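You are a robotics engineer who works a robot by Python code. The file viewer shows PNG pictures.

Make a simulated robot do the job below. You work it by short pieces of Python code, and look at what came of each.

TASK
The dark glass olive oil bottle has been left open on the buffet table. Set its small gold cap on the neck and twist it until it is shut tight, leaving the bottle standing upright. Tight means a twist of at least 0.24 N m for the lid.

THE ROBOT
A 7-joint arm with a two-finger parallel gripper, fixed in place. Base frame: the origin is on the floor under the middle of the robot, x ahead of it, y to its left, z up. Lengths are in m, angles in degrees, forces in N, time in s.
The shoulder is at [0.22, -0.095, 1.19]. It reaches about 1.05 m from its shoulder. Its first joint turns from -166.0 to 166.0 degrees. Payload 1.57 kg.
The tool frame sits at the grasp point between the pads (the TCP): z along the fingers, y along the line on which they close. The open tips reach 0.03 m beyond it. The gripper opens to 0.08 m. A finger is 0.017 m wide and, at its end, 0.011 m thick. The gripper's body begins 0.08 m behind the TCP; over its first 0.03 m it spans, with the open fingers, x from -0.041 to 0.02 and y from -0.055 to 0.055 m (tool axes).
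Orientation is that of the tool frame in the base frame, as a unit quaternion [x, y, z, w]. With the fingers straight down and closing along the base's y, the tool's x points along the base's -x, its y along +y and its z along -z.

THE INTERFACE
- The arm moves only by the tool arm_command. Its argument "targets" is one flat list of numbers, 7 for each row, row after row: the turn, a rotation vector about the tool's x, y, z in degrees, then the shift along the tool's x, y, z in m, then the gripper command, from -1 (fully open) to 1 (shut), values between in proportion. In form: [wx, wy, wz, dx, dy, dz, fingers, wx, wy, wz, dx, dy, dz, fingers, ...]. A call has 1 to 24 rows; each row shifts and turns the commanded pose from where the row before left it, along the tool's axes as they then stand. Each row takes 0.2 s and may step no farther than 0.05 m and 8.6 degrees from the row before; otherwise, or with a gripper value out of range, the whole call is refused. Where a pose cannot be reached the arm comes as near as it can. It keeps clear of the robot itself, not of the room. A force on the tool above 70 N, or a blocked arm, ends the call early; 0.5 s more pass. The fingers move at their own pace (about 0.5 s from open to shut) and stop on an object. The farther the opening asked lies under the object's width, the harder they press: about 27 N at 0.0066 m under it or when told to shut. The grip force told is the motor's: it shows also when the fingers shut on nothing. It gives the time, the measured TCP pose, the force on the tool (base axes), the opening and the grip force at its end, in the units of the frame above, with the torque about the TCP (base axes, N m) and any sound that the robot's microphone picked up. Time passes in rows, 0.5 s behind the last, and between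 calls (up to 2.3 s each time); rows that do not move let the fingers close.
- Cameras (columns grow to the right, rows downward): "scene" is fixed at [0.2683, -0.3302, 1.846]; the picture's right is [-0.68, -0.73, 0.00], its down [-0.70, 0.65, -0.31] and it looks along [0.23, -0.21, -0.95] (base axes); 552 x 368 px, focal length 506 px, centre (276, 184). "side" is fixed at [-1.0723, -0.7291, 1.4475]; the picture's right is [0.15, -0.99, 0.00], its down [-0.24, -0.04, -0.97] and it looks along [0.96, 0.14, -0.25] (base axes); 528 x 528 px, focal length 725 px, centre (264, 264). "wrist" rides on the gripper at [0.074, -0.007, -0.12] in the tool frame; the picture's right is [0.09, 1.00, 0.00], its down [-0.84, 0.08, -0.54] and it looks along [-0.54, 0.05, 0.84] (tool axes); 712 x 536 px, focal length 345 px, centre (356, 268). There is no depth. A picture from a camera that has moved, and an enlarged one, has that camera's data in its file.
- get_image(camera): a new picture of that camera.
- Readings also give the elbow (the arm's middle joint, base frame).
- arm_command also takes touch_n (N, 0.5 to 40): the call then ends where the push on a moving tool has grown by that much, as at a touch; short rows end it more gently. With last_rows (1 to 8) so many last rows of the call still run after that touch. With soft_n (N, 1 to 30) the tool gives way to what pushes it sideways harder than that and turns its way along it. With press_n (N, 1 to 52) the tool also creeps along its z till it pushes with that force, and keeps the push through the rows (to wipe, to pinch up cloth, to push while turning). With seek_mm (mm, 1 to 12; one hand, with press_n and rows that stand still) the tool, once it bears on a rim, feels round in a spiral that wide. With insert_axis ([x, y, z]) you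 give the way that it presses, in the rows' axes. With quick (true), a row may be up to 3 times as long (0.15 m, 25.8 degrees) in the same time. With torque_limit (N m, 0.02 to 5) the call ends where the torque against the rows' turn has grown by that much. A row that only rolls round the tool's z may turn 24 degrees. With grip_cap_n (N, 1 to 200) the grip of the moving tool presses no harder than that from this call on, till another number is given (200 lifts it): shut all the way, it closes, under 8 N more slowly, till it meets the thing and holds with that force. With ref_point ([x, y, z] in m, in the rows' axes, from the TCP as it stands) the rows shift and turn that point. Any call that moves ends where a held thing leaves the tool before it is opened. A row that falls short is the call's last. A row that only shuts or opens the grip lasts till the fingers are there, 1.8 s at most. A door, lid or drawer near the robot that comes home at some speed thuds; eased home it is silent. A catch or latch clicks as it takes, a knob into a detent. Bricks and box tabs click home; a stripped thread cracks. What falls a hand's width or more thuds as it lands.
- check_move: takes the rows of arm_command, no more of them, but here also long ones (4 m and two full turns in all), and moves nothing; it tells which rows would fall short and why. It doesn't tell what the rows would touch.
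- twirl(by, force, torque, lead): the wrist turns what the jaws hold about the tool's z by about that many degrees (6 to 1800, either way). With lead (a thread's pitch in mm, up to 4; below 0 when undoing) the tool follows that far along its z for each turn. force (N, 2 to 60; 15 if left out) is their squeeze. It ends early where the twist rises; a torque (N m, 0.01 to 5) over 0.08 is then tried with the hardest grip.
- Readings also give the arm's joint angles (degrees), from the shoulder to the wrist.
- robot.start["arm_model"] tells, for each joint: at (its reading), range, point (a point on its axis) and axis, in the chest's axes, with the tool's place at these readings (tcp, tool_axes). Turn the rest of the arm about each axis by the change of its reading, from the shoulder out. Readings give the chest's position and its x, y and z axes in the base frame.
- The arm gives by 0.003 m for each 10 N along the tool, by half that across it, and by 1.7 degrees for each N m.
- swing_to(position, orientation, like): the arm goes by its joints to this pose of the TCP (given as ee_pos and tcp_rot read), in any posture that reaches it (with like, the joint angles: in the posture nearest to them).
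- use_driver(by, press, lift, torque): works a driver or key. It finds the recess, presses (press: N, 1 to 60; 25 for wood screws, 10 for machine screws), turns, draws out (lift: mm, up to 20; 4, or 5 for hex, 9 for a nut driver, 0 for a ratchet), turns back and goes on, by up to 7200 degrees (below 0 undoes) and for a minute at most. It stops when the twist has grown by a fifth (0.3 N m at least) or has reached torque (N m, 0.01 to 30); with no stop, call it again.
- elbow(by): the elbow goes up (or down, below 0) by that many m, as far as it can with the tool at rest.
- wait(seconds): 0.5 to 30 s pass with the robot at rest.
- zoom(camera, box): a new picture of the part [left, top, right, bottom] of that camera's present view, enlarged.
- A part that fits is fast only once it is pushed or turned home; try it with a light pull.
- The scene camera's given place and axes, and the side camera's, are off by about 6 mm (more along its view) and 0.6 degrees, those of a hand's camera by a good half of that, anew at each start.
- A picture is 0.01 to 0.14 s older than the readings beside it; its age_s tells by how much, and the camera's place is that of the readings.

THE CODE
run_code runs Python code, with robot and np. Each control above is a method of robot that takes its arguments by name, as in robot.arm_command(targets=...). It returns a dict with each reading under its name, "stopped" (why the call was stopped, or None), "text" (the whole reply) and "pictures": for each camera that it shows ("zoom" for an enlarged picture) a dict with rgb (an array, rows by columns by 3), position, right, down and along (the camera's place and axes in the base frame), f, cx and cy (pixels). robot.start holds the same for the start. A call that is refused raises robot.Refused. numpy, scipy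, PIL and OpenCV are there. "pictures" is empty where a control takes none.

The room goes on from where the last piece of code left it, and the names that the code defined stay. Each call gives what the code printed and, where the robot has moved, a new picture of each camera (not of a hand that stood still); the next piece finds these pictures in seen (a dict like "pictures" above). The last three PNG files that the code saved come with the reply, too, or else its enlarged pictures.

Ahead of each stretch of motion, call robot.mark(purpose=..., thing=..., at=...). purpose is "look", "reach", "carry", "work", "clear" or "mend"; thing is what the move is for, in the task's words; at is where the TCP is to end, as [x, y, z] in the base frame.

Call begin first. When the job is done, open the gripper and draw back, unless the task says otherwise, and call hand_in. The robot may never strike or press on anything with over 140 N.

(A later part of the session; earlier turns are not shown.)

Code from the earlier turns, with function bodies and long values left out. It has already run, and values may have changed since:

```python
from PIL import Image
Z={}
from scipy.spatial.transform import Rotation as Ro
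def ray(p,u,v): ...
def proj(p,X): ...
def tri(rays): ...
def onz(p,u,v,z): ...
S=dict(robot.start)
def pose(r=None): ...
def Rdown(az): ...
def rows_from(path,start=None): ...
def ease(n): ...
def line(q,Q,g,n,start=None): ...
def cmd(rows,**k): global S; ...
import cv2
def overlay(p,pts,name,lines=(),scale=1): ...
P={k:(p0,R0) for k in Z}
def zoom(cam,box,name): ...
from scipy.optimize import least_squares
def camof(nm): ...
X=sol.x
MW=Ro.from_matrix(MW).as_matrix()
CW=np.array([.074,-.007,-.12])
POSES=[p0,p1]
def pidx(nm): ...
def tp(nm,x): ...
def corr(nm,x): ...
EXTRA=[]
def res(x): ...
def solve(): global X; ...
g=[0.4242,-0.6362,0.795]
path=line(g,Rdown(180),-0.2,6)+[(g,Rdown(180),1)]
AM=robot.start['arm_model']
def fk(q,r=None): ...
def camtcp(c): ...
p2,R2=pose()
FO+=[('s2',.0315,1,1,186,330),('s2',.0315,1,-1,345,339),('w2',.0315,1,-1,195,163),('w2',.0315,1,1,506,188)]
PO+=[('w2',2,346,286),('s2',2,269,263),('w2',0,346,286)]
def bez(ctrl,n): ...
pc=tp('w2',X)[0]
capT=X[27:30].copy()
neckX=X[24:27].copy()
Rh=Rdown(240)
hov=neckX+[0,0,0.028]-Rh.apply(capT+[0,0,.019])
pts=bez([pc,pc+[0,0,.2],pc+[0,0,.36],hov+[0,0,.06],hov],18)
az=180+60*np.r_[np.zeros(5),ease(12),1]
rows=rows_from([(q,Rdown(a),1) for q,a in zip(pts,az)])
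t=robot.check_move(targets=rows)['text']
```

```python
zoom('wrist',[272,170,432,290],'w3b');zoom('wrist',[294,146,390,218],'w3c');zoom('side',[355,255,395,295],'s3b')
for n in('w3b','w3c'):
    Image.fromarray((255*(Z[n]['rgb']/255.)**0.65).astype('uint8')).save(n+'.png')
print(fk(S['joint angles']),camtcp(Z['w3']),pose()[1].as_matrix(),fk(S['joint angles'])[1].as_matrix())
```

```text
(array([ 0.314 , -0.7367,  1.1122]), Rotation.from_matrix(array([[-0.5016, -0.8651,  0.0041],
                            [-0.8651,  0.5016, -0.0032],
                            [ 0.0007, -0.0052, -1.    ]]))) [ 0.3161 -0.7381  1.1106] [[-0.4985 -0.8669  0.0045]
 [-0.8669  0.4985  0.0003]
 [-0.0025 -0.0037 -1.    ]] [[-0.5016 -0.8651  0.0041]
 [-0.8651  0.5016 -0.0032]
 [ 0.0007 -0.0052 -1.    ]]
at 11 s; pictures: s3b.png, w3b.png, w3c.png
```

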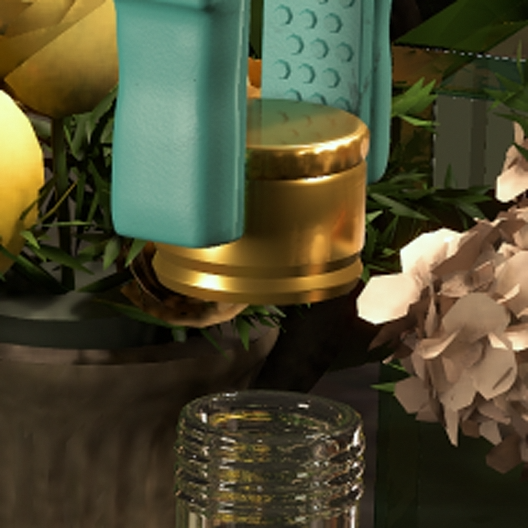

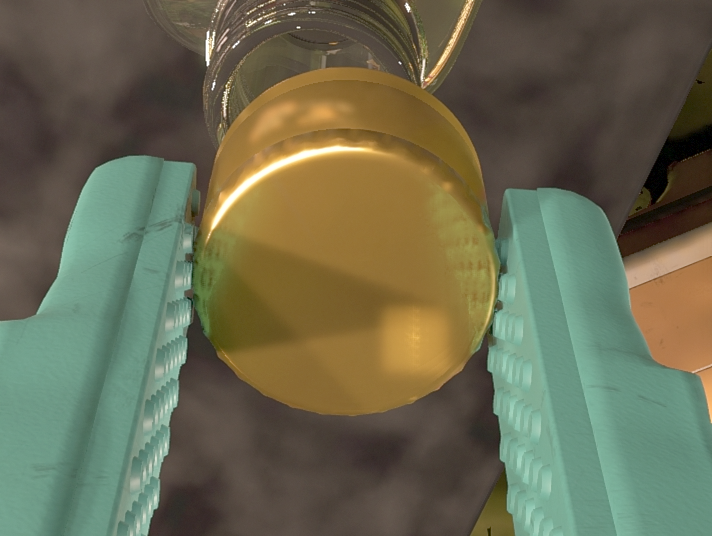

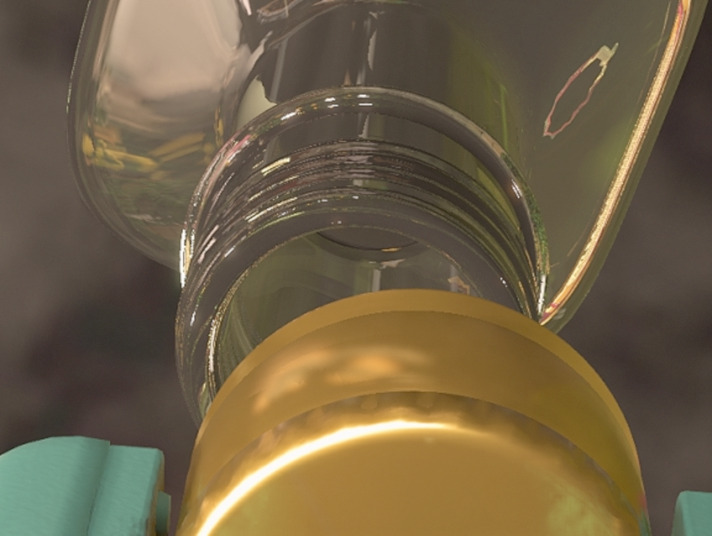

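```python
p3,R3=pose();POSES.append(p3)
PO+=[('w3b',2,346,284.5),('s3b',1,271,420),('s3b',2,263,128)]
collar=[(367,86),(300,98),(250,124),(212,163),(188,212),(180,262),(440,101),(490,134),(528,185),(550,275)]
inner=[(372,225),(310,233),(265,258),(232,302),(216,365),(430,243),(465,272)]
def ringres(nm,x,pts,dz):
    c=corr(nm,x);Q=np.array([onz(c,u,v,x[26]+dz) for u,v in pts]);d=np.linalg.norm(Q[:,:2]-x[24:26],axis=1);return d
EXTRA[:]=[lambda x:(lambda d:(d-d.mean())/.0003)(ringres('w3c',x,collar,-.0207)),lambda x:(lambda d:(d-d.mean())/.0004)(ringres('w3c',x,inner,0))]
solve()
print(ringres('w3c',X,collar,-.0207),ringres('w3c',X,inner,0))
q,R=tp('w3',X);capB=q+R.apply(X[27:30]+[0,0,.019]);print('neck - cap bottom',X[24:27]-capB)
t=np.linspace(0,2*np.pi,60)
def circ(c,r): return np.array(c)+np.c_[r*np.cos(t),r*np.sin(t),0*t]
L=[circ(X[24:27],.0133),circ(X[24:27]-[0,0,.0207],.0153),circ(capB,.0153),circ(q+R.apply(X[27:30]),.0148)]
overlay(corr('w3c',X),[],'o1',L);overlay(corr('s3',X),[],'o2',L)
```

```text
[[-0.0035 -0.0036  0.0064 -0.0081 -0.0044  0.0132]
 [ 0.0016 -0.0002 -0.0044 -0.0037 -0.0008  0.0038]
 [ 0.0025  0.0016 -0.001  -0.0009  0.0031  0.0042]] [0.0008 0.0083 0.0301] 
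pts [[ 0.4246 -0.6363  0.7793]
 [ 0.3178 -0.742   1.0471]
 [ 0.0019  0.      0.0168]] [0.0007 0.0006 0.0011 0.0008 0.0006 0.001  0.0004 0.0003 0.0009] 
poses [[-0.0003  0.0001 -0.    ]
 [ 0.0004 -0.0003 -0.    ]
 [ 0.     -0.0004  0.0002]
 [-0.0002  0.0006 -0.0002]] [-0.7 -0.7  0.8 -0.9 -0.5  1.5  0.3 -0.  -0.5 -0.4 -0.1  0.4  0.9  0.6
 -0.2 -0.2  0.6  0.9  0.6  0.5  0.1  0.1  0.   0.1 -0.4  0.2 -0.   0.5
 -0.4 -0.1  0.  -0.5  0.3 -0.2  0.8 -0.2  0.2 -0.4 -0.   0.6 -0.4  0.5
 -0.1 -0.6 -0.3 -0.4 -0.3  0.   0.1  0.4  0.2 -0.3 -0.3  0.  -0.6 -0.2
  0.4 -0.  -0.5  0.1  0.5 -0.2 -0.2 -0.   0.1 -0.2  0.4  0.1 -0.2 -1.3
  0.1  0.2  0.3  0.   0.6  0.3 -0.1 -0.   0.2 -0.2  0.   0.1 -0.1  0.4
 -0.3 -0.1  0.   0.5 -0.2  0.2  0.4 -0.1 -0.1 -0.4 -0.1  0.1  0.2  0.4
  0.3  0.1 -0.4 -0.2  0.2 -0.1 -0.2 -0.5  0.   0.4  0.2]
[0.0152 0.0151 0.0152 0.0152 0.0153 0.0153 0.0153 0.0152 0.0151 0.0151] [0.0108 0.0107 0.0107 0.0105 0.0108 0.0109 0.0108]
neck - cap bottom [ 0.0041 -0.0025 -0.0272]
at 11 s; pictures: o1.png, o2.png
```

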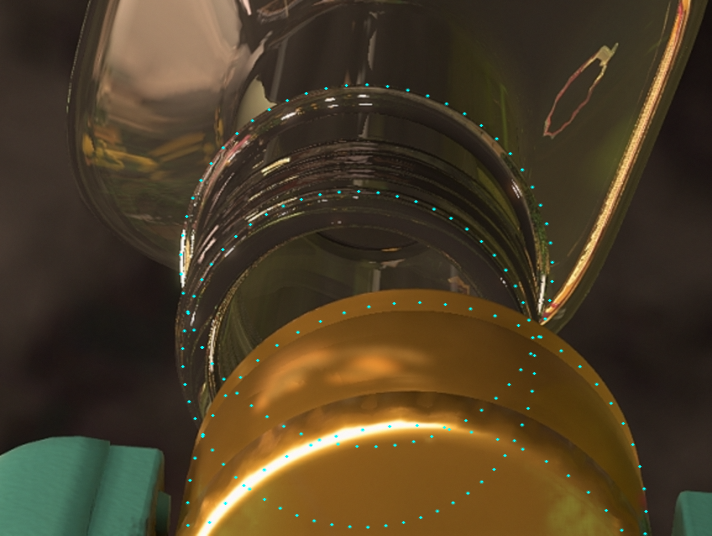

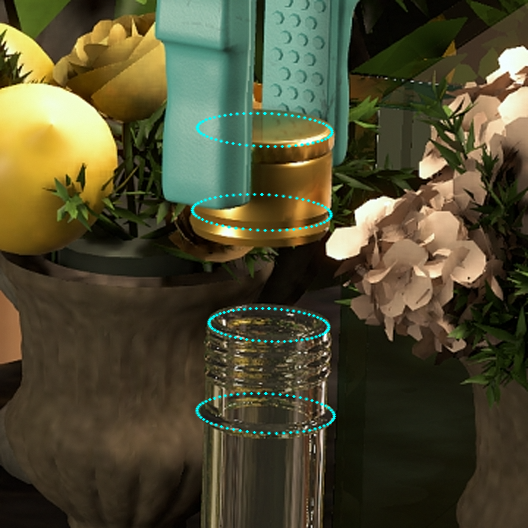

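```python
Rm=Ro.concatenate([R3,fk(S['joint angles'])[1]]).mean()
q3=tp('w3',X)[0]
tgt=X[24:27]+[0,0,.0065]-Rh.apply(X[27:30]+[0,0,.019])
path=[(q3+(tgt-q3)*np.array([a,a,b]),Rh,1) for a,b in((.5,.2),(.9,.5),(1,.8),(1,1))]
robot.mark(purpose='carry',thing='gold cap',at=[float(v) for v in tgt-[0,0,.013]])
cmd(rows_from(path,(q3,Rm)))
zoom('wrist',[294,146,406,230],'w4');zoom('side',[355,266,395,306],'s4')
Image.fromarray((255*(Z['w4']['rgb']/255.)**0.65).astype('uint8')).save('w4.png')
print(tgt,fk(S['joint angles'])[0],camtcp(Z['w4']))
```

```text
time: 12.3
ee_pos: [0.3198, -0.7421, 1.0891]
tcp_rot: [-0.501, 0.866, -0.002, 0.001]
contact_force: [-0.4, -0.6, -0.3]
wrist_torque: [-0.02, 0.02, 0.0]
width: 0.0318
grasp_force: 26.9
joint angles: [83.8, 39.7, 3.7, 84.5, -20.3, 65.1, -157.1]
elbow: [0.2565, -0.403, 1.4984]
joints allow a turn about the tool's z of: [360.0, -30.0]
chest position: [0.2214, -0.0016, 1.1899]
chest axes: [[1.0, 0.0, -0.0007], [0.0, 1.0, 0.002], [0.0007, -0.002, 1.0]]
[ 0.3188 -0.7404  1.0894] [ 0.3187 -0.7399  1.0906] [ 0.3206 -0.742   1.0884]
at 12 s; pictures: scene, wrist, side, s4.png, w4.png
```

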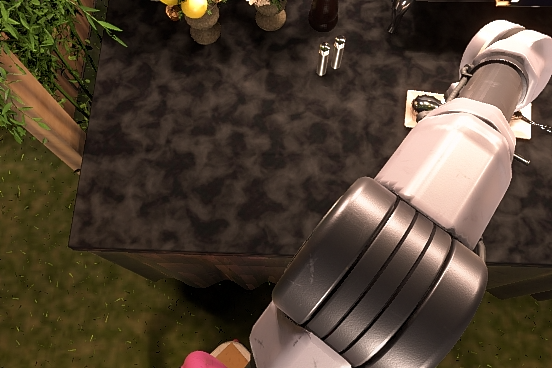

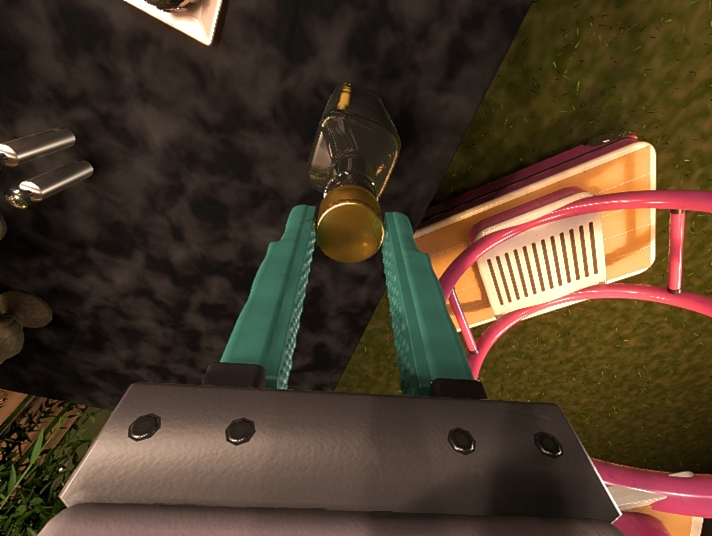

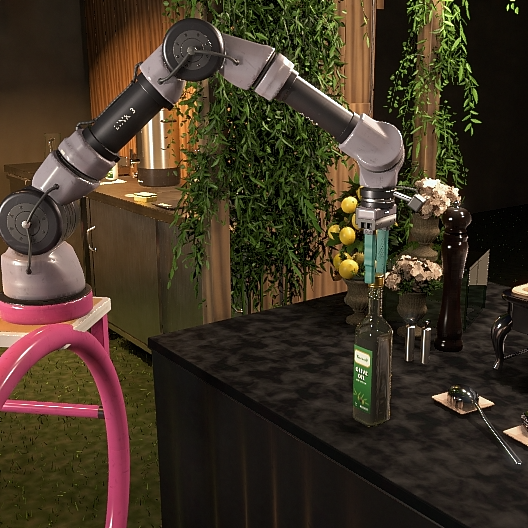

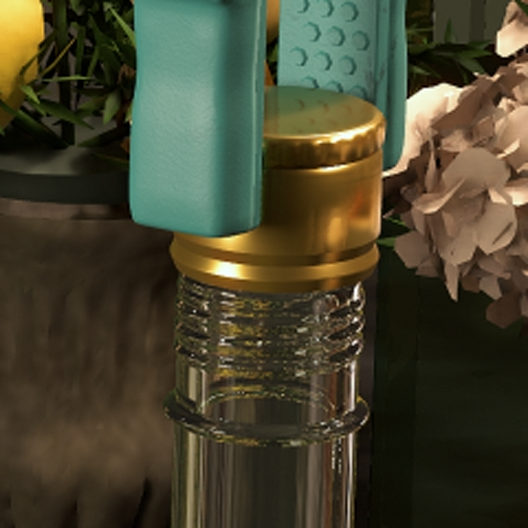

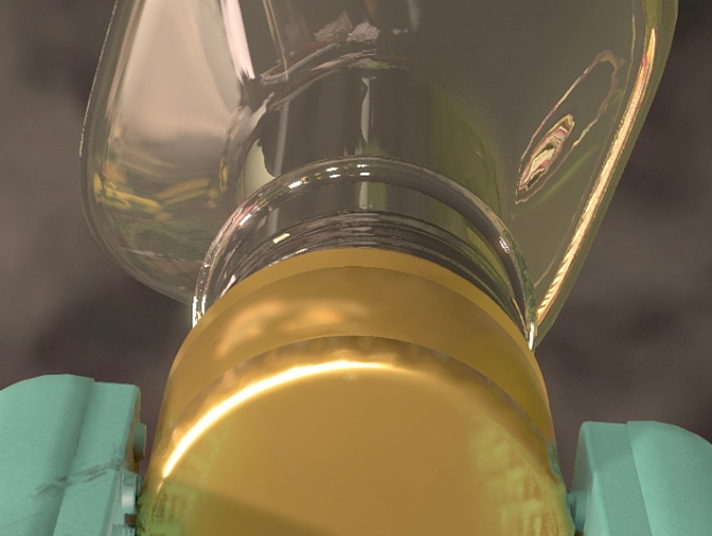

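```python
p4,R4=pose();POSES.append(p4)
PO+=[('s4',2,280,117)]
collar4=[(370,156),(300,169),(250,197),(212,244),(193,305),(440,171),(490,207),(523,259),(537,325)]
EXTRA.append(lambda x:(ringres('w4',x,collar4,-.0207)-.0152)/.0003)
solve()
q4,R=tp('w4',X);capB=q4+R.apply(X[27:30]+[0,0,.019]);print('neck - cap bottom',X[24:27]-capB)
```

```text
[[-0.0037 -0.0043  0.0062 -0.0086 -0.0041  0.0119]
 [ 0.0027 -0.0007 -0.005  -0.004  -0.0013  0.0038]
 [ 0.0025  0.0015 -0.001  -0.0012  0.003   0.0042]] [0.0008 0.0083 0.0301] 
pts [[ 0.4247 -0.6365  0.7793]
 [ 0.3183 -0.7424  1.0471]
 [ 0.0018  0.      0.017 ]] [0.0007 0.0005 0.0011 0.0006 0.0005 0.001  0.0004 0.0002 0.0009] 
poses [[-0.0003  0.0001  0.0001]
 [ 0.0004 -0.0005 -0.    ]
 [ 0.0001 -0.0006  0.0003]
 [ 0.0002  0.0002 -0.    ]
 [-0.0005  0.0008 -0.0003]] [-0.7 -0.9  0.8 -1.  -0.5  1.4  0.5 -0.1 -0.6 -0.5 -0.2  0.4  0.9  0.6
 -0.2 -0.3  0.6  0.9  0.6  0.5  0.1  0.1  0.   0.1 -0.4  0.2  0.1  0.5
 -0.6 -0.1  0.1 -0.7  0.3  0.3  0.2 -0.  -0.6  1.  -0.4  0.2 -0.4 -0.
  0.6 -0.4  0.5 -0.1 -0.6 -0.3 -0.5 -0.3  0.   0.1  0.4  0.2 -0.3 -0.4
  0.  -0.7 -0.2  0.5  0.  -0.5  0.1  0.5 -0.3 -0.3 -0.1  0.1 -0.3  0.4
  0.1 -0.2 -1.3  0.1  0.2  0.3  0.   0.5  0.3 -0.1 -0.1  0.3 -0.2  0.
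  0.1 -0.2  0.6 -0.4 -0.1  0.   0.5 -0.   0.3  0.5  0.1 -0.1 -0.4 -0.1
 -0.4 -0.1  0.   0.2  0.4  0.3  0.1 -0.3 -0.   0.2 -0.1 -0.2 -0.5  0.
  0.4  0.2  0.1 -0.3  0.1  0.   0.1  0.5  0.2 -0.4 -0.2]
neck - cap bottom [-0.0002  0.0005 -0.0058]
at 12 s; pictures: none, as the robot has not moved
```

```python
robot.mark(purpose='carry',thing='gold cap',at=[float(v) for v in q4+[-.0002,.0005,-.016]])
path=[(q4+[-.0002,.0005,-.002*i],R4,1) for i in range(1,12)]
cmd(rows_from(path,(q4,R4)),touch_n=4)
zoom('wrist',[272,150,432,270],'w5');zoom('side',[355,266,395,306],'s5');
```

```text
time: 14.8
ee_pos: [0.318, -0.7415, 1.0711]
tcp_rot: [-0.501, 0.866, -0.001, 0.002]
contact_force: [0.7, -0.6, 0.7]
wrist_torque: [-0.01, 0.01, 0.01]
width: 0.0318
grasp_force: 26.9
joint angles: [83.8, 40.9, 3.7, 85.3, -19.8, 62.9, -156.2]
elbow: [0.2556, -0.4088, 1.4886]
joints allow a turn about the tool's z of: [360.0, -30.0]
chest position: [0.2214, -0.0016, 1.1899]
chest axes: [[1.0, 0.0, -0.0007], [0.0, 1.0, 0.0019], [0.0007, -0.0019, 1.0]]
stopped in row 10: the force on the tool changed by as much as was asked; the commanded pose now lies on the row's line, as far along as the tool got
at 15 s; pictures: scene, wrist, side, w5.png, s5.png
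```

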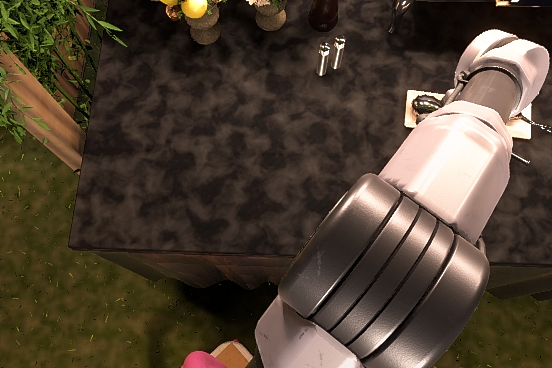

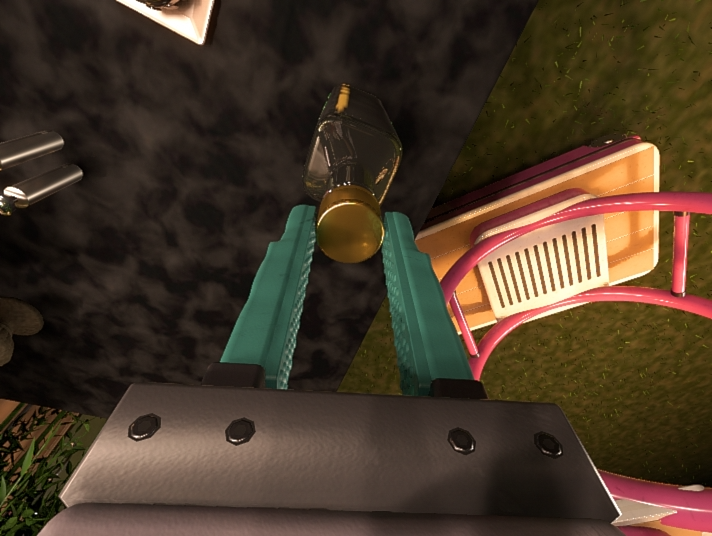

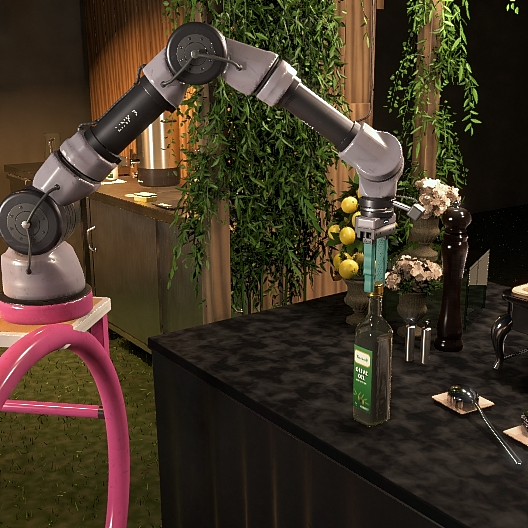

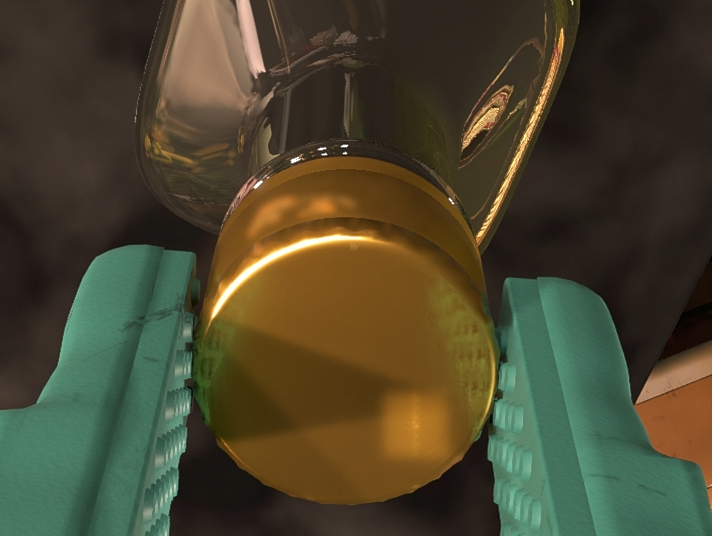

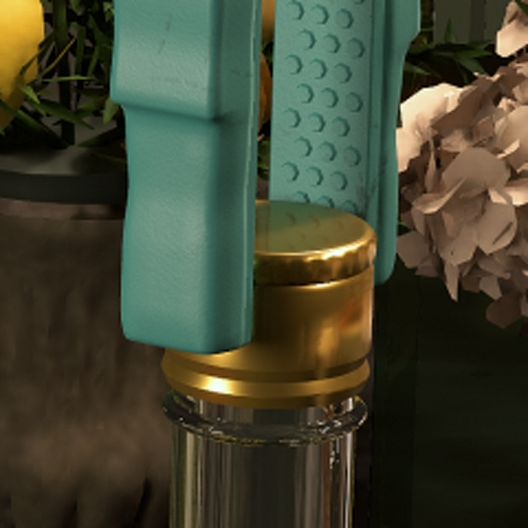

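```python
zoom('side',[335,335,425,435],'b0')
robot.mark(purpose='work',thing='gold cap',at=[0.318,-0.742,1.068])
REF=[0.0018,0.0,0.027]
def turn(angs,g=1): return [v for a in angs for v in (0,0,float(a),0,0,0,g)]
cmd(turn([8,14]+[18]*10+[12]),press_n=8,torque_limit=0.2,ref_point=REF)
zoom('wrist',[272,150,432,270],'w6');zoom('side',[355,266,395,306],'s6');zoom('side',[290,275,450,435],'b6');
```

```text
time: 18.1
ee_pos: [0.3181, -0.7433, 1.069]
tcp_rot: [0.974, 0.225, 0.0, 0.0]
contact_force: [1.3, 0.6, 6.1]
wrist_torque: [0.1, 0.08, -0.01]
width: 0.0318
grasp_force: 26.6
joint angles: [52.0, 51.6, -49.9, 84.7, 21.1, 74.9, 22.7]
elbow: [0.4161, -0.3938, 1.4403]
joints allow a turn about the tool's z of: [210.0, -250.0]
chest position: [0.2215, -0.0013, 1.1899]
chest axes: [[1.0, 0.0, -0.0008], [0.0, 1.0, 0.0017], [0.0008, -0.0017, 1.0]]
at 18 s; pictures: scene, wrist, side, w6.png, s6.png, b6.png
```

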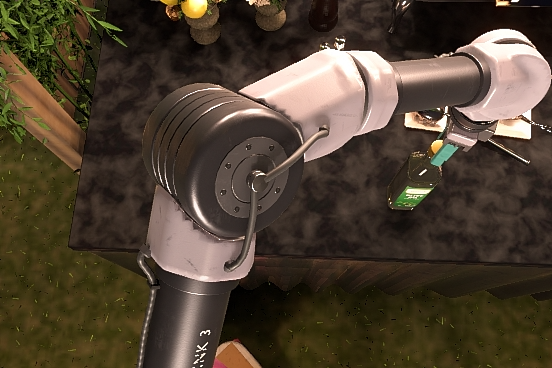

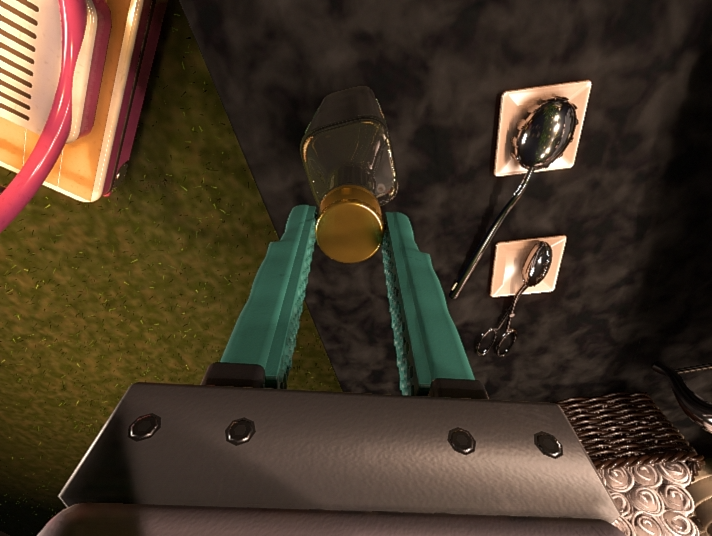

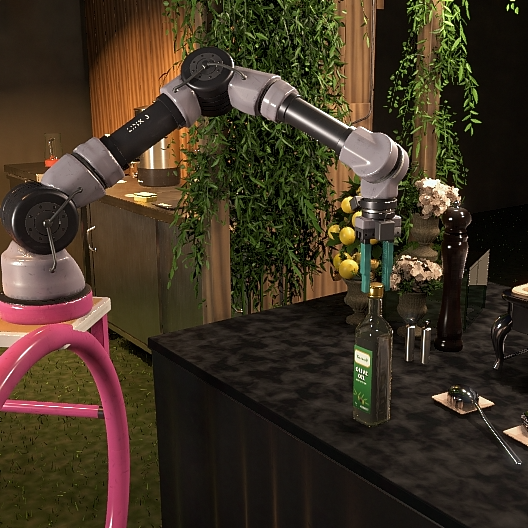

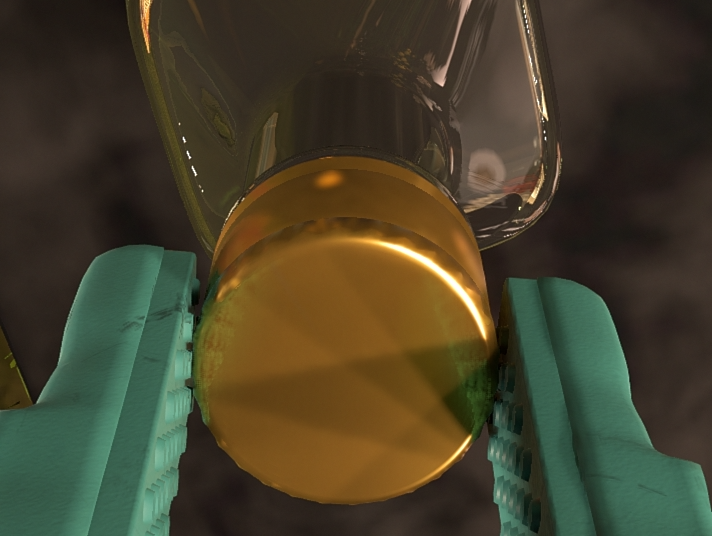

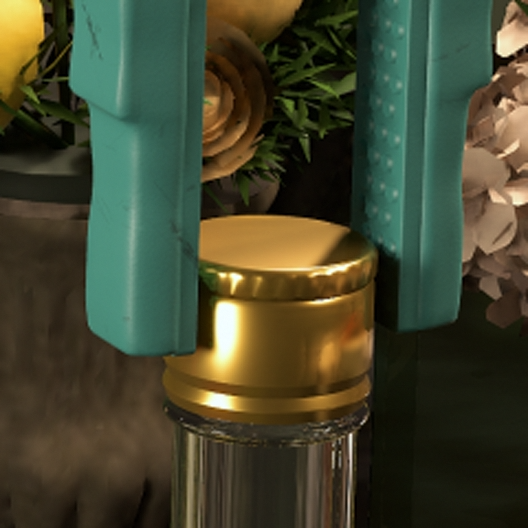

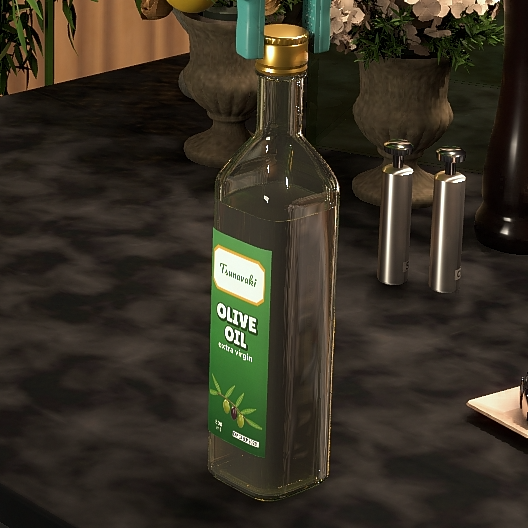

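```python
robot.mark(purpose='work',thing='gold cap',at=[0.318,-0.742,1.067])
cmd(turn([5]*24),press_n=22,torque_limit=0.3,ref_point=REF)
zoom('wrist',[272,150,432,270],'w7');zoom('side',[355,266,395,306],'s7');zoom('side',[290,275,450,435],'b7');
```

```text
time: 23.0
ee_pos: [0.3158, -0.7425, 1.0655]
tcp_rot: [0.916, -0.402, 0.004, 0.002]
contact_force: [0.4, -0.4, 2.2]
wrist_torque: [-0.04, -0.02, -0.01]
width: 0.0318
grasp_force: 27.6
joint angles: [45.0, 61.0, -67.4, 85.5, 33.3, 86.1, 82.7]
elbow: [0.4677, -0.3969, 1.3862]
joints allow a turn about the tool's z of: [140.0, -320.0]
chest position: [0.2216, -0.0014, 1.1899]
chest axes: [[1.0, 0.0001, -0.0008], [-0.0001, 1.0, 0.0018], [0.0008, -0.0018, 1.0]]
stopped in row 16: the torque grew by the amount asked; the commanded pose is now the measured one
at 23 s; pictures: scene, wrist, side, w7.png, s7.png, b7.png
```

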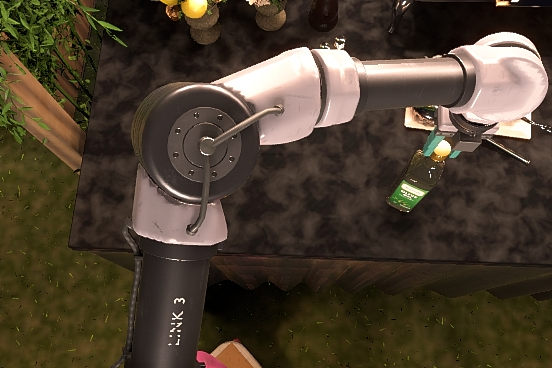

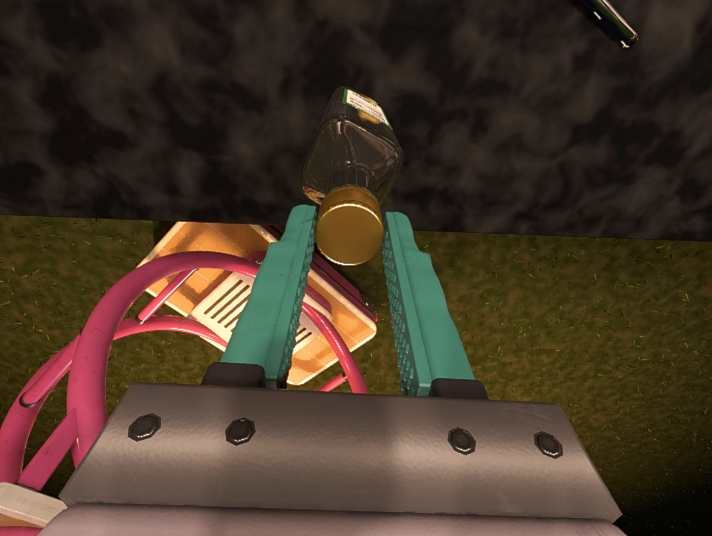

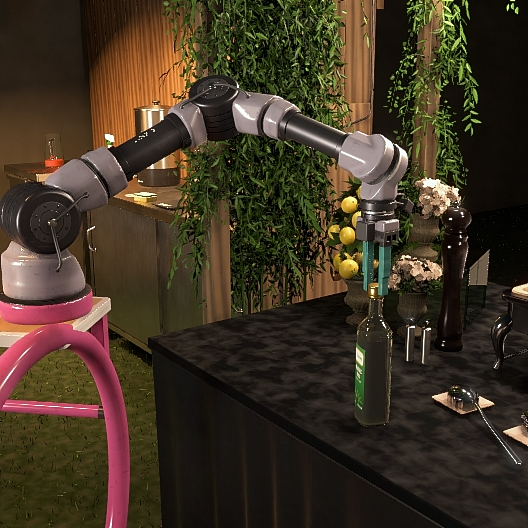

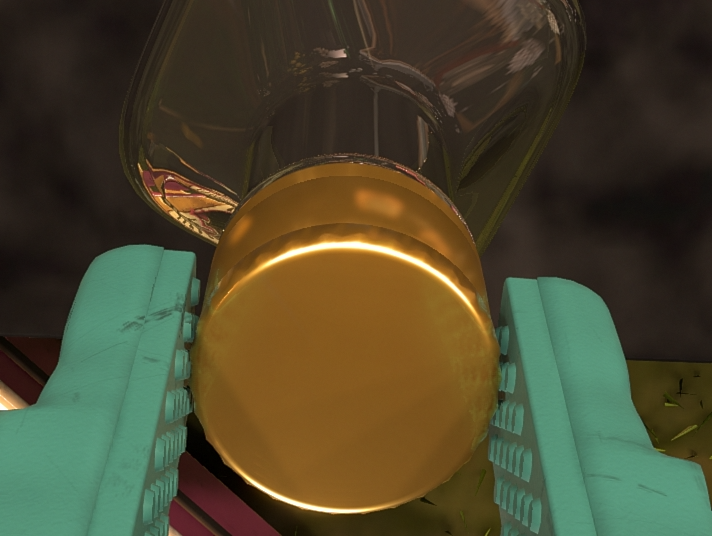

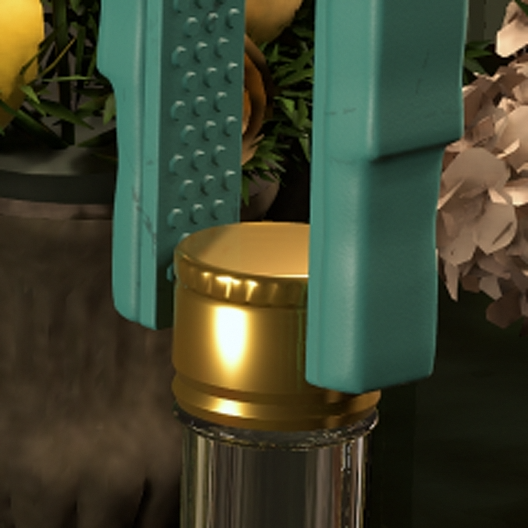

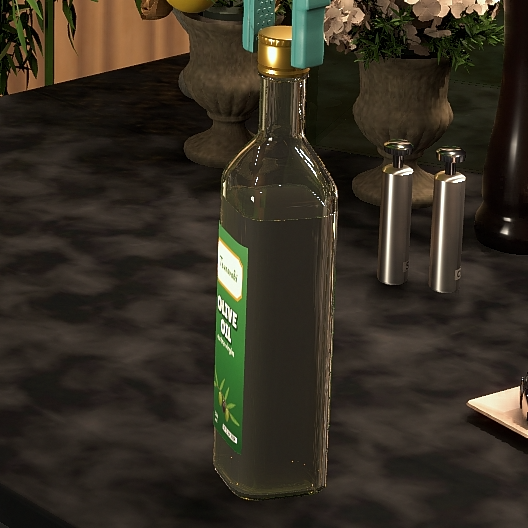

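```python
zoom('scene',[375,130,465,220],'c7')
# label's top corners (scene + side)
def R_(nm,u,v): return ray(corr(nm,X),u,v)
a,_=tri([R_('sc_bot',223,231),R_('sd_all',213,228)]);b,_=tri([R_('sc_bot',335,236),R_('sd_all',272,251)])
print(a,b,np.degrees(np.arctan2(*(b-a)[1::-1])),np.linalg.norm(b-a))
c=np.r_[X[24:26],0]
for ang in (10,15,20,25,30):
    Q=Ro.from_euler('z',-ang,degrees=True)
    print(ang,proj(corr('b7',X),[c+Q.apply(a-c),c+Q.apply(b-c)]).round(0).tolist(),proj(corr('c7',X),[c+Q.apply(a-c),c+Q.apply(b-c)]).round(0).tolist())
print(pose()[1].as_matrix(),fk(S['joint angles']))
```

```text
[ 0.317  -0.7038  0.9249] [ 0.2797 -0.7395  0.9259] -136.19223955585832 0.05157253961547478
10 [[213.0, 225.0], [259.0, 251.0]] [[214.0, 219.0], [325.0, 241.0]]
15 [[214.0, 223.0], [253.0, 250.0]] [[209.0, 213.0], [319.0, 245.0]]
20 [[215.0, 221.0], [248.0, 249.0]] [[206.0, 207.0], [312.0, 247.0]]
25 [[217.0, 220.0], [243.0, 248.0]] [[202.0, 201.0], [306.0, 249.0]]
30 [[220.0, 218.0], [238.0, 246.0]] [[199.0, 194.0], [299.0, 251.0]]
[[ 0.677  -0.736   0.0057]
 [-0.7359 -0.677  -0.0069]
 [ 0.0089  0.0004 -1.    ]] (array([ 0.3151, -0.7407,  1.068 ]), Rotation.from_matrix(array([[ 0.6759, -0.7369,  0.0066],
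                            [-0.7369, -0.6759, -0.0077],
                            [ 0.0101,  0.0003, -0.9999]])))
at 23 s; pictures: c7.png
```

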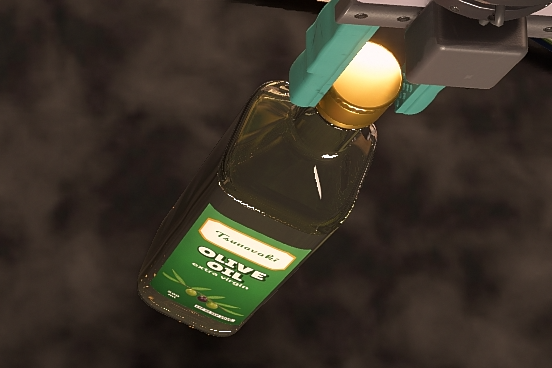

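```python
def labelquad(nm,init):
    im=Z[nm]['rgb'].astype(float);g=im[...,1]-0.5*(im[...,0]+im[...,2])
    from scipy.ndimage import map_coordinates as mc
    init=np.array(init,float);cen=init.mean(0);Ls=[]
    for i in range(4):
        a,b=init[i],init[(i+1)%4];d=(b-a)/np.linalg.norm(b-a);n=np.array([d[1],-d[0]]);n*=np.sign(n@(a-cen));E=[]
        for s in np.linspace(.12,.88,25):
            c=a+(b-a)*s;ts=np.linspace(-4,4,81);v=mc(g,[c[1]+ts*n[1],c[0]+ts*n[0]],order=3)
            dv=-np.gradient(v);k=dv.argmax();w=np.clip(dv-dv[k]*.4,0,None)*(abs(ts-ts[k])<1.5);E.append(c+n*(w@ts)/w.sum())
        vx,vy,x0,y0=cv2.fitLine(np.float32(E),cv2.DIST_HUBER,0.3,.01,.01).ravel();Ls.append(np.cross([x0,y0,1],[x0+vx,y0+vy,1]))
    return np.array([(lambda h:h[:2]/h[2])(np.cross(Ls[i-1],Ls[i])) for i in range(4)])+.5
Q0c=labelquad('sc_bot',[(223,231),(335,236),(267,314),(167,311)]);Q0s=labelquad('sd_all',[(213,228),(272,251),(265,458),(208,432)])
Q1c=labelquad('c7',[(208,204),(312,251),(243,324),(150,286)]);Q1s=labelquad('b7',[(219,224),(248,251),(241,456),(214,425)])
A=np.array([tri([R_('sc_bot',*Q0c[i]),R_('sd_all',*Q0s[i])])[0] for i in range(4)])
B=np.array([tri([R_('c7',*Q1c[i]),R_('b7',*Q1s[i])])[0] for i in range(4)])
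print(A,B)
Qr,e=Ro.align_vectors(B-B.mean(0),A-A.mean(0));print(Qr.as_rotvec(degrees=True),e,Qr.apply([0,0,1]))
for z in(1.047,.76):
    c=np.r_[X[24:26],z];print(z,B.mean(0)+Qr.apply(c-A.mean(0))-c)
```

```text
[[ 0.3165 -0.7027  0.9239]
 [ 0.2806 -0.7385  0.9237]
 [ 0.2782 -0.7413  0.7906]
 [ 0.3157 -0.7018  0.7883]] [[ 0.3302 -0.7073  0.9227]
 [ 0.2826 -0.7253  0.9232]
 [ 0.2823 -0.7271  0.7892]
 [ 0.3299 -0.7064  0.7865]]
[ -0.0658  -0.5441 -23.4864] 0.0023085529603786696 [-0.009  0.003  1.   ]
1.047 [-0.0034 -0.0013 -0.0011]
0.76 [-0.0009 -0.0022 -0.0011]
at 23 s; pictures: none, as the robot has not moved
```

```python
robot.mark(purpose='work',thing='gold cap',at=[0.316,-0.7425,1.065])
cmd(turn([0,0,0,1,1,1,1,1,0.5]),press_n=34,torque_limit=0.34,ref_point=[0.0016,0,0.025])
zoom('wrist',[272,150,432,270],'w8');zoom('side',[355,266,395,306],'s8');zoom('scene',[375,130,465,220],'c8');
print((P['c7'][1].inv()*pose()[1]).as_rotvec(degrees=True))
```

```text
time: 25.7
ee_pos: [0.3155, -0.7426, 1.0536]
tcp_rot: [0.896, -0.443, 0.006, 0.006]
contact_force: [1.0, 1.8, 26.6]
wrist_torque: [-0.03, -0.05, 0.08]
width: 0.0317
grasp_force: 26.7
joint angles: [44.8, 62.8, -68.0, 85.8, 35.7, 85.6, 87.0]
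elbow: [0.4744, -0.3987, 1.3735]
joints allow a turn about the tool's z of: [130.0, -330.0]
chest position: [0.2209, -0.0017, 1.1901]
chest axes: [[1.0, 0.0, -0.0005], [0.0, 1.0, 0.0007], [0.0005, -0.0007, 1.0]]
[-0.3513  0.3941  5.2259]
at 26 s; pictures: scene, wrist, side, w8.png, s8.png, c8.png
```

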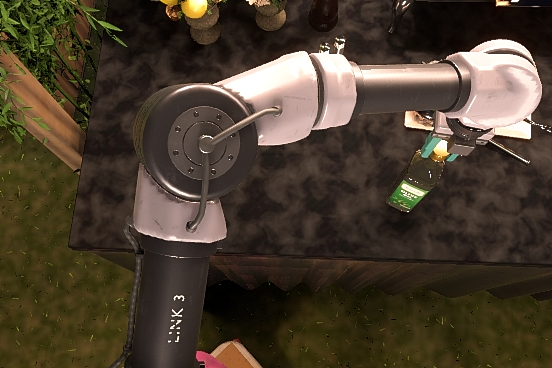

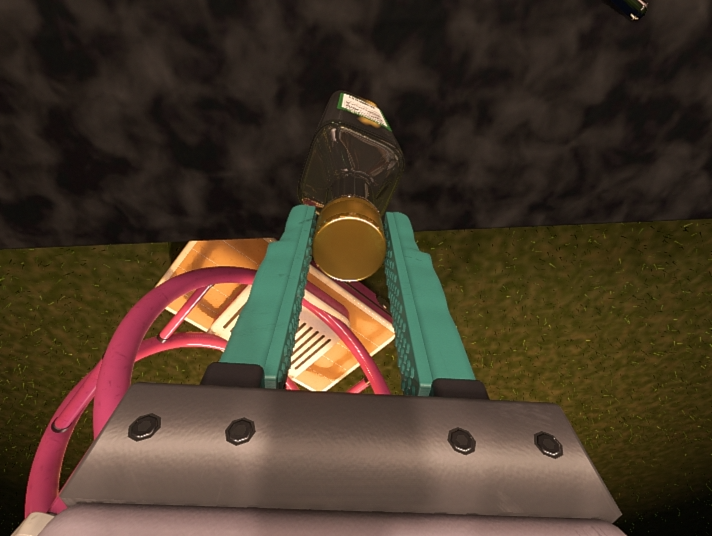

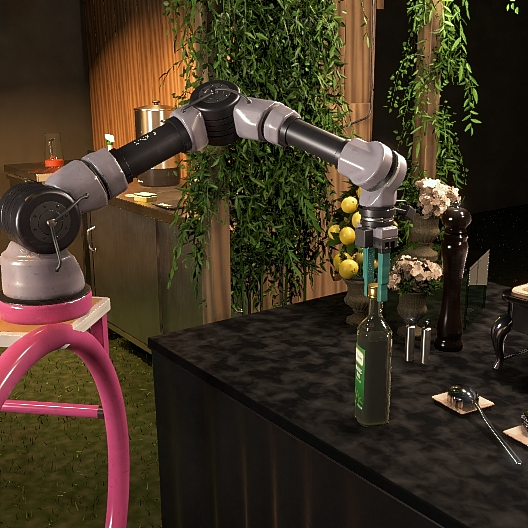

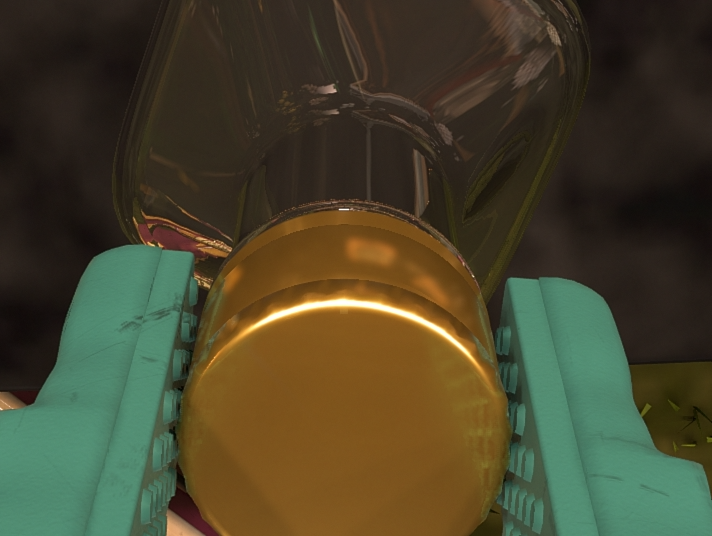

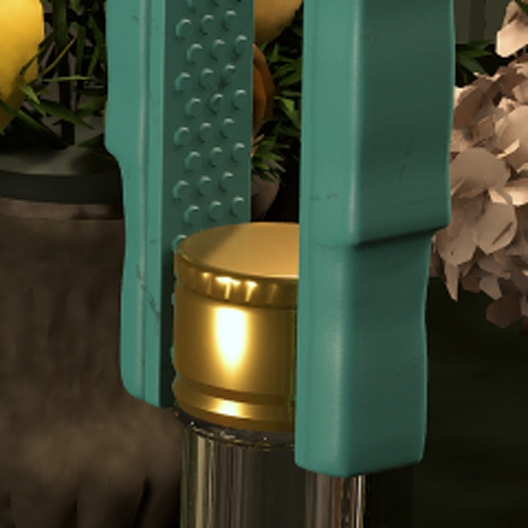

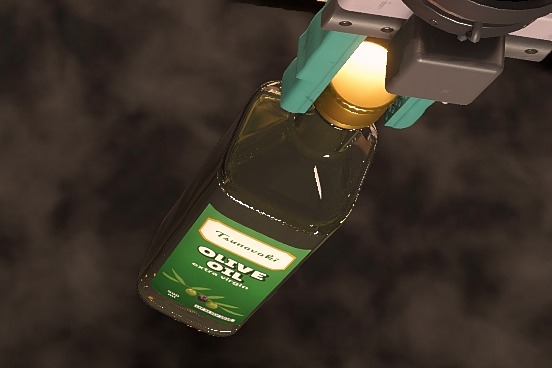

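```python
robot.mark(purpose='work',thing='gold cap',at=[0.3155,-0.7426,1.052])
cmd(turn([1,1,1,1,1]),torque_limit=0.32,ref_point=[0.0014,0,0.014])
zoom('side',[355,266,395,306],'s9');zoom('scene',[375,130,465,220],'c9');
print((P['c8'][1].inv()*pose()[1]).as_rotvec(degrees=True))
for n in('c7','c8','c9'):
    q=labelquad(n,[(208,204),(312,251),(243,324),(150,286)]);a=onz(corr('sc_bot',X),*q[0],.923);b=onz(corr('sc_bot',X),*q[1],.923);print(n,np.degrees(np.arctan2(*(b-a)[1::-1])))
```

```text
time: 27.3
ee_pos: [0.317, -0.7422, 1.051]
tcp_rot: [0.879, -0.477, 0.006, 0.004]
contact_force: [0.4, 0.4, 21.6]
wrist_torque: [0.04, -0.03, 0.25]
width: 0.0318
grasp_force: 27.0
joint angles: [44.5, 63.5, -68.8, 86.0, 36.6, 86.2, 90.6]
elbow: [0.4744, -0.398, 1.3711]
joints allow a turn about the tool's z of: [130.0, -330.0]
chest position: [0.2209, -0.0021, 1.19]
chest axes: [[1.0, 0.0, -0.0006], [0.0, 1.0, 0.001], [0.0006, -0.001, 1.0]]
[ 0.1704 -0.1133  4.3577]
c7 -159.79719757562987
c8 -159.8299270453428
c9 -160.18452118543976
at 27 s; pictures: scene, wrist, side, s9.png, c9.png
```

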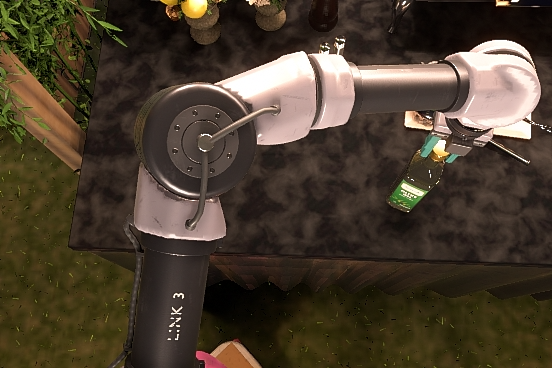

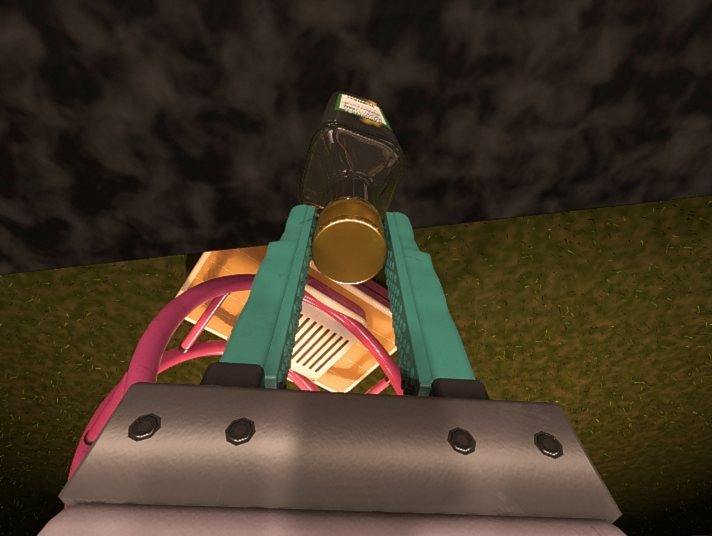

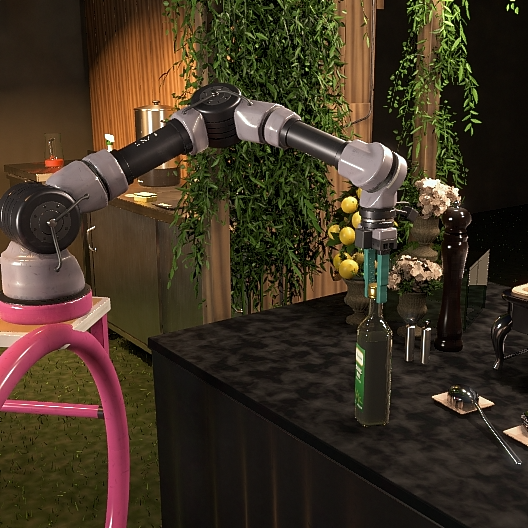

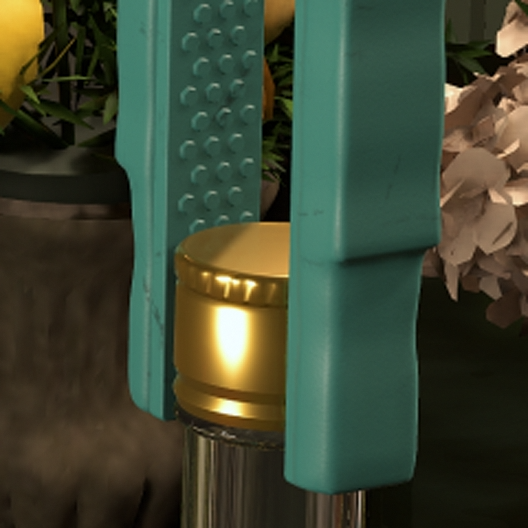

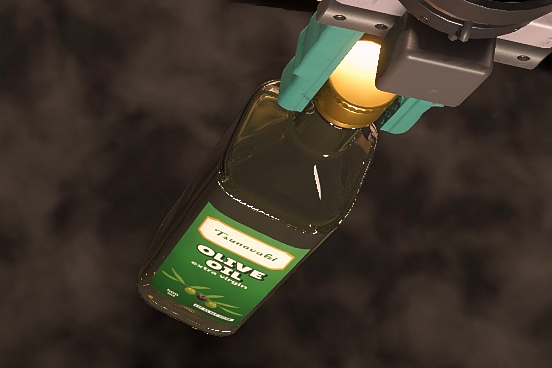

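```python
im=np.vstack([Z[n]['rgb'][245:315,170:295] for n in('s7','s8','s9')])
Image.fromarray(im).resize((625,1050),Image.BICUBIC).save('knurl.png')
from scipy.ndimage import shift as nsh
def sh(a,b,box):
    A=Z[a]['rgb'].mean(2);B=Z[b]['rgb'].mean(2);y0,y1,x0,x1=box
    f=lambda d:(nsh(A[y0-8:y1+8,x0-8:x1+8],d[::-1],order=3)[8:-8,8:-8]-B[y0:y1,x0:x1]).ravel()
    return least_squares(f,[.1,.1],diff_step=None).x
for a,b in(('s7','s8'),('s8','s9')):
    print(a,b,'knurl',sh(a,b,(275,300,205,280)),'highlight',sh(a,b,(310,375,205,265)))
```

```text
s7 s8 knurl [-0.4365  0.524 ] highlight [0.1478 0.5009]
s8 s9 knurl [-0.5923 -0.7582] highlight [ 0.8525 -0.5023]
at 27 s; pictures: knurl.png
```

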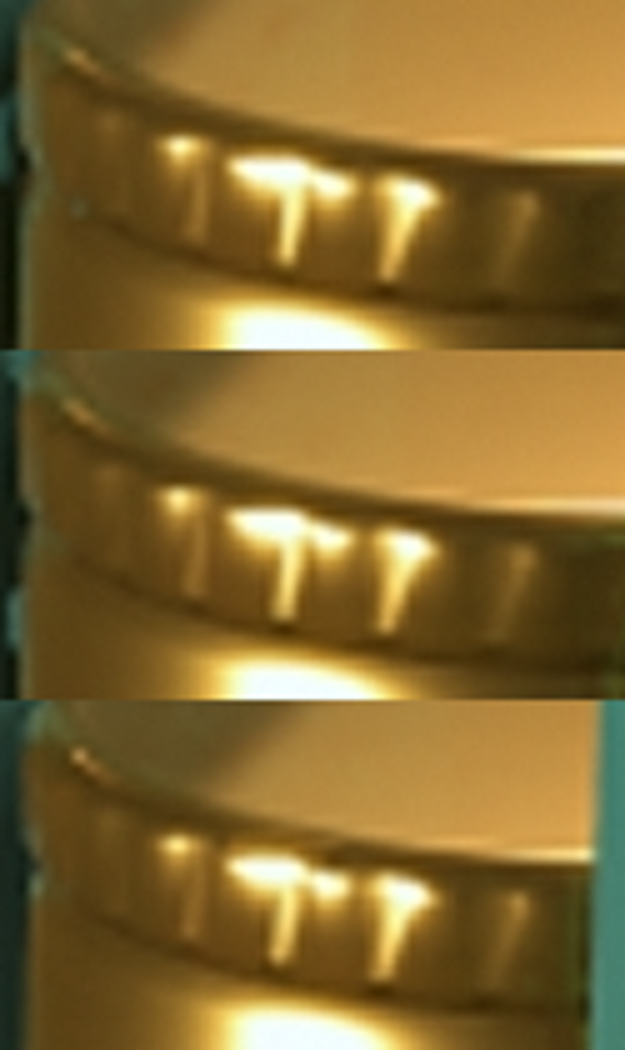

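```python
robot.mark(purpose='work',thing='gold cap',at=[0.316,-0.7424,1.0505])
cmd(turn([1,1,1,1,0,0,0]),ref_point=[0.0014,0,0.012])
zoom('side',[355,266,395,306],'s10');zoom('scene',[375,130,465,220],'c10');
print((P['c9'][1].inv()*pose()[1]).as_rotvec(degrees=True))
for n in('c9','c10'):
    q=labelquad(n,[(207,203),(311,252),(242,325),(150,285)]);a=onz(corr('sc_bot',X),*q[0],.923);b=onz(corr('sc_bot',X),*q[1],.923);print(n,np.degrees(np.arctan2(*(b-a)[1::-1])))
print('knurl',sh('s9','s10',(275,300,205,270)),'highlight',sh('s9','s10',(310,375,205,265)))
```

```text
time: 28.8
ee_pos: [0.3153, -0.7437, 1.0495]
tcp_rot: [0.86, -0.51, 0.006, 0.004]
contact_force: [0.6, -0.7, 19.2]
mean force: [0.89, -0.47, 19.29]
wrist_torque: [0.03, 0.01, 0.23]
width: 0.0318
grasp_force: 26.6
joint angles: [44.2, 64.3, -69.8, 86.0, 37.1, 87.0, 94.3]
elbow: [0.4787, -0.4003, 1.3683]
joints allow a turn about the tool's z of: [120.0, -340.0]
chest position: [0.2218, -0.0014, 1.1882]
chest axes: [[1.0, 0.0, -0.0006], [0.0, 1.0, 0.0012], [0.0006, -0.0012, 1.0]]
[-0.0314 -0.0021  4.3636]
c9 -160.78711499698278
c10 -161.82594158958602
knurl [-0.4014 -0.4268] highlight [ 1.8395 -0.106 ]
at 29 s; pictures: scene, wrist, side, s10.png, c10.png
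```

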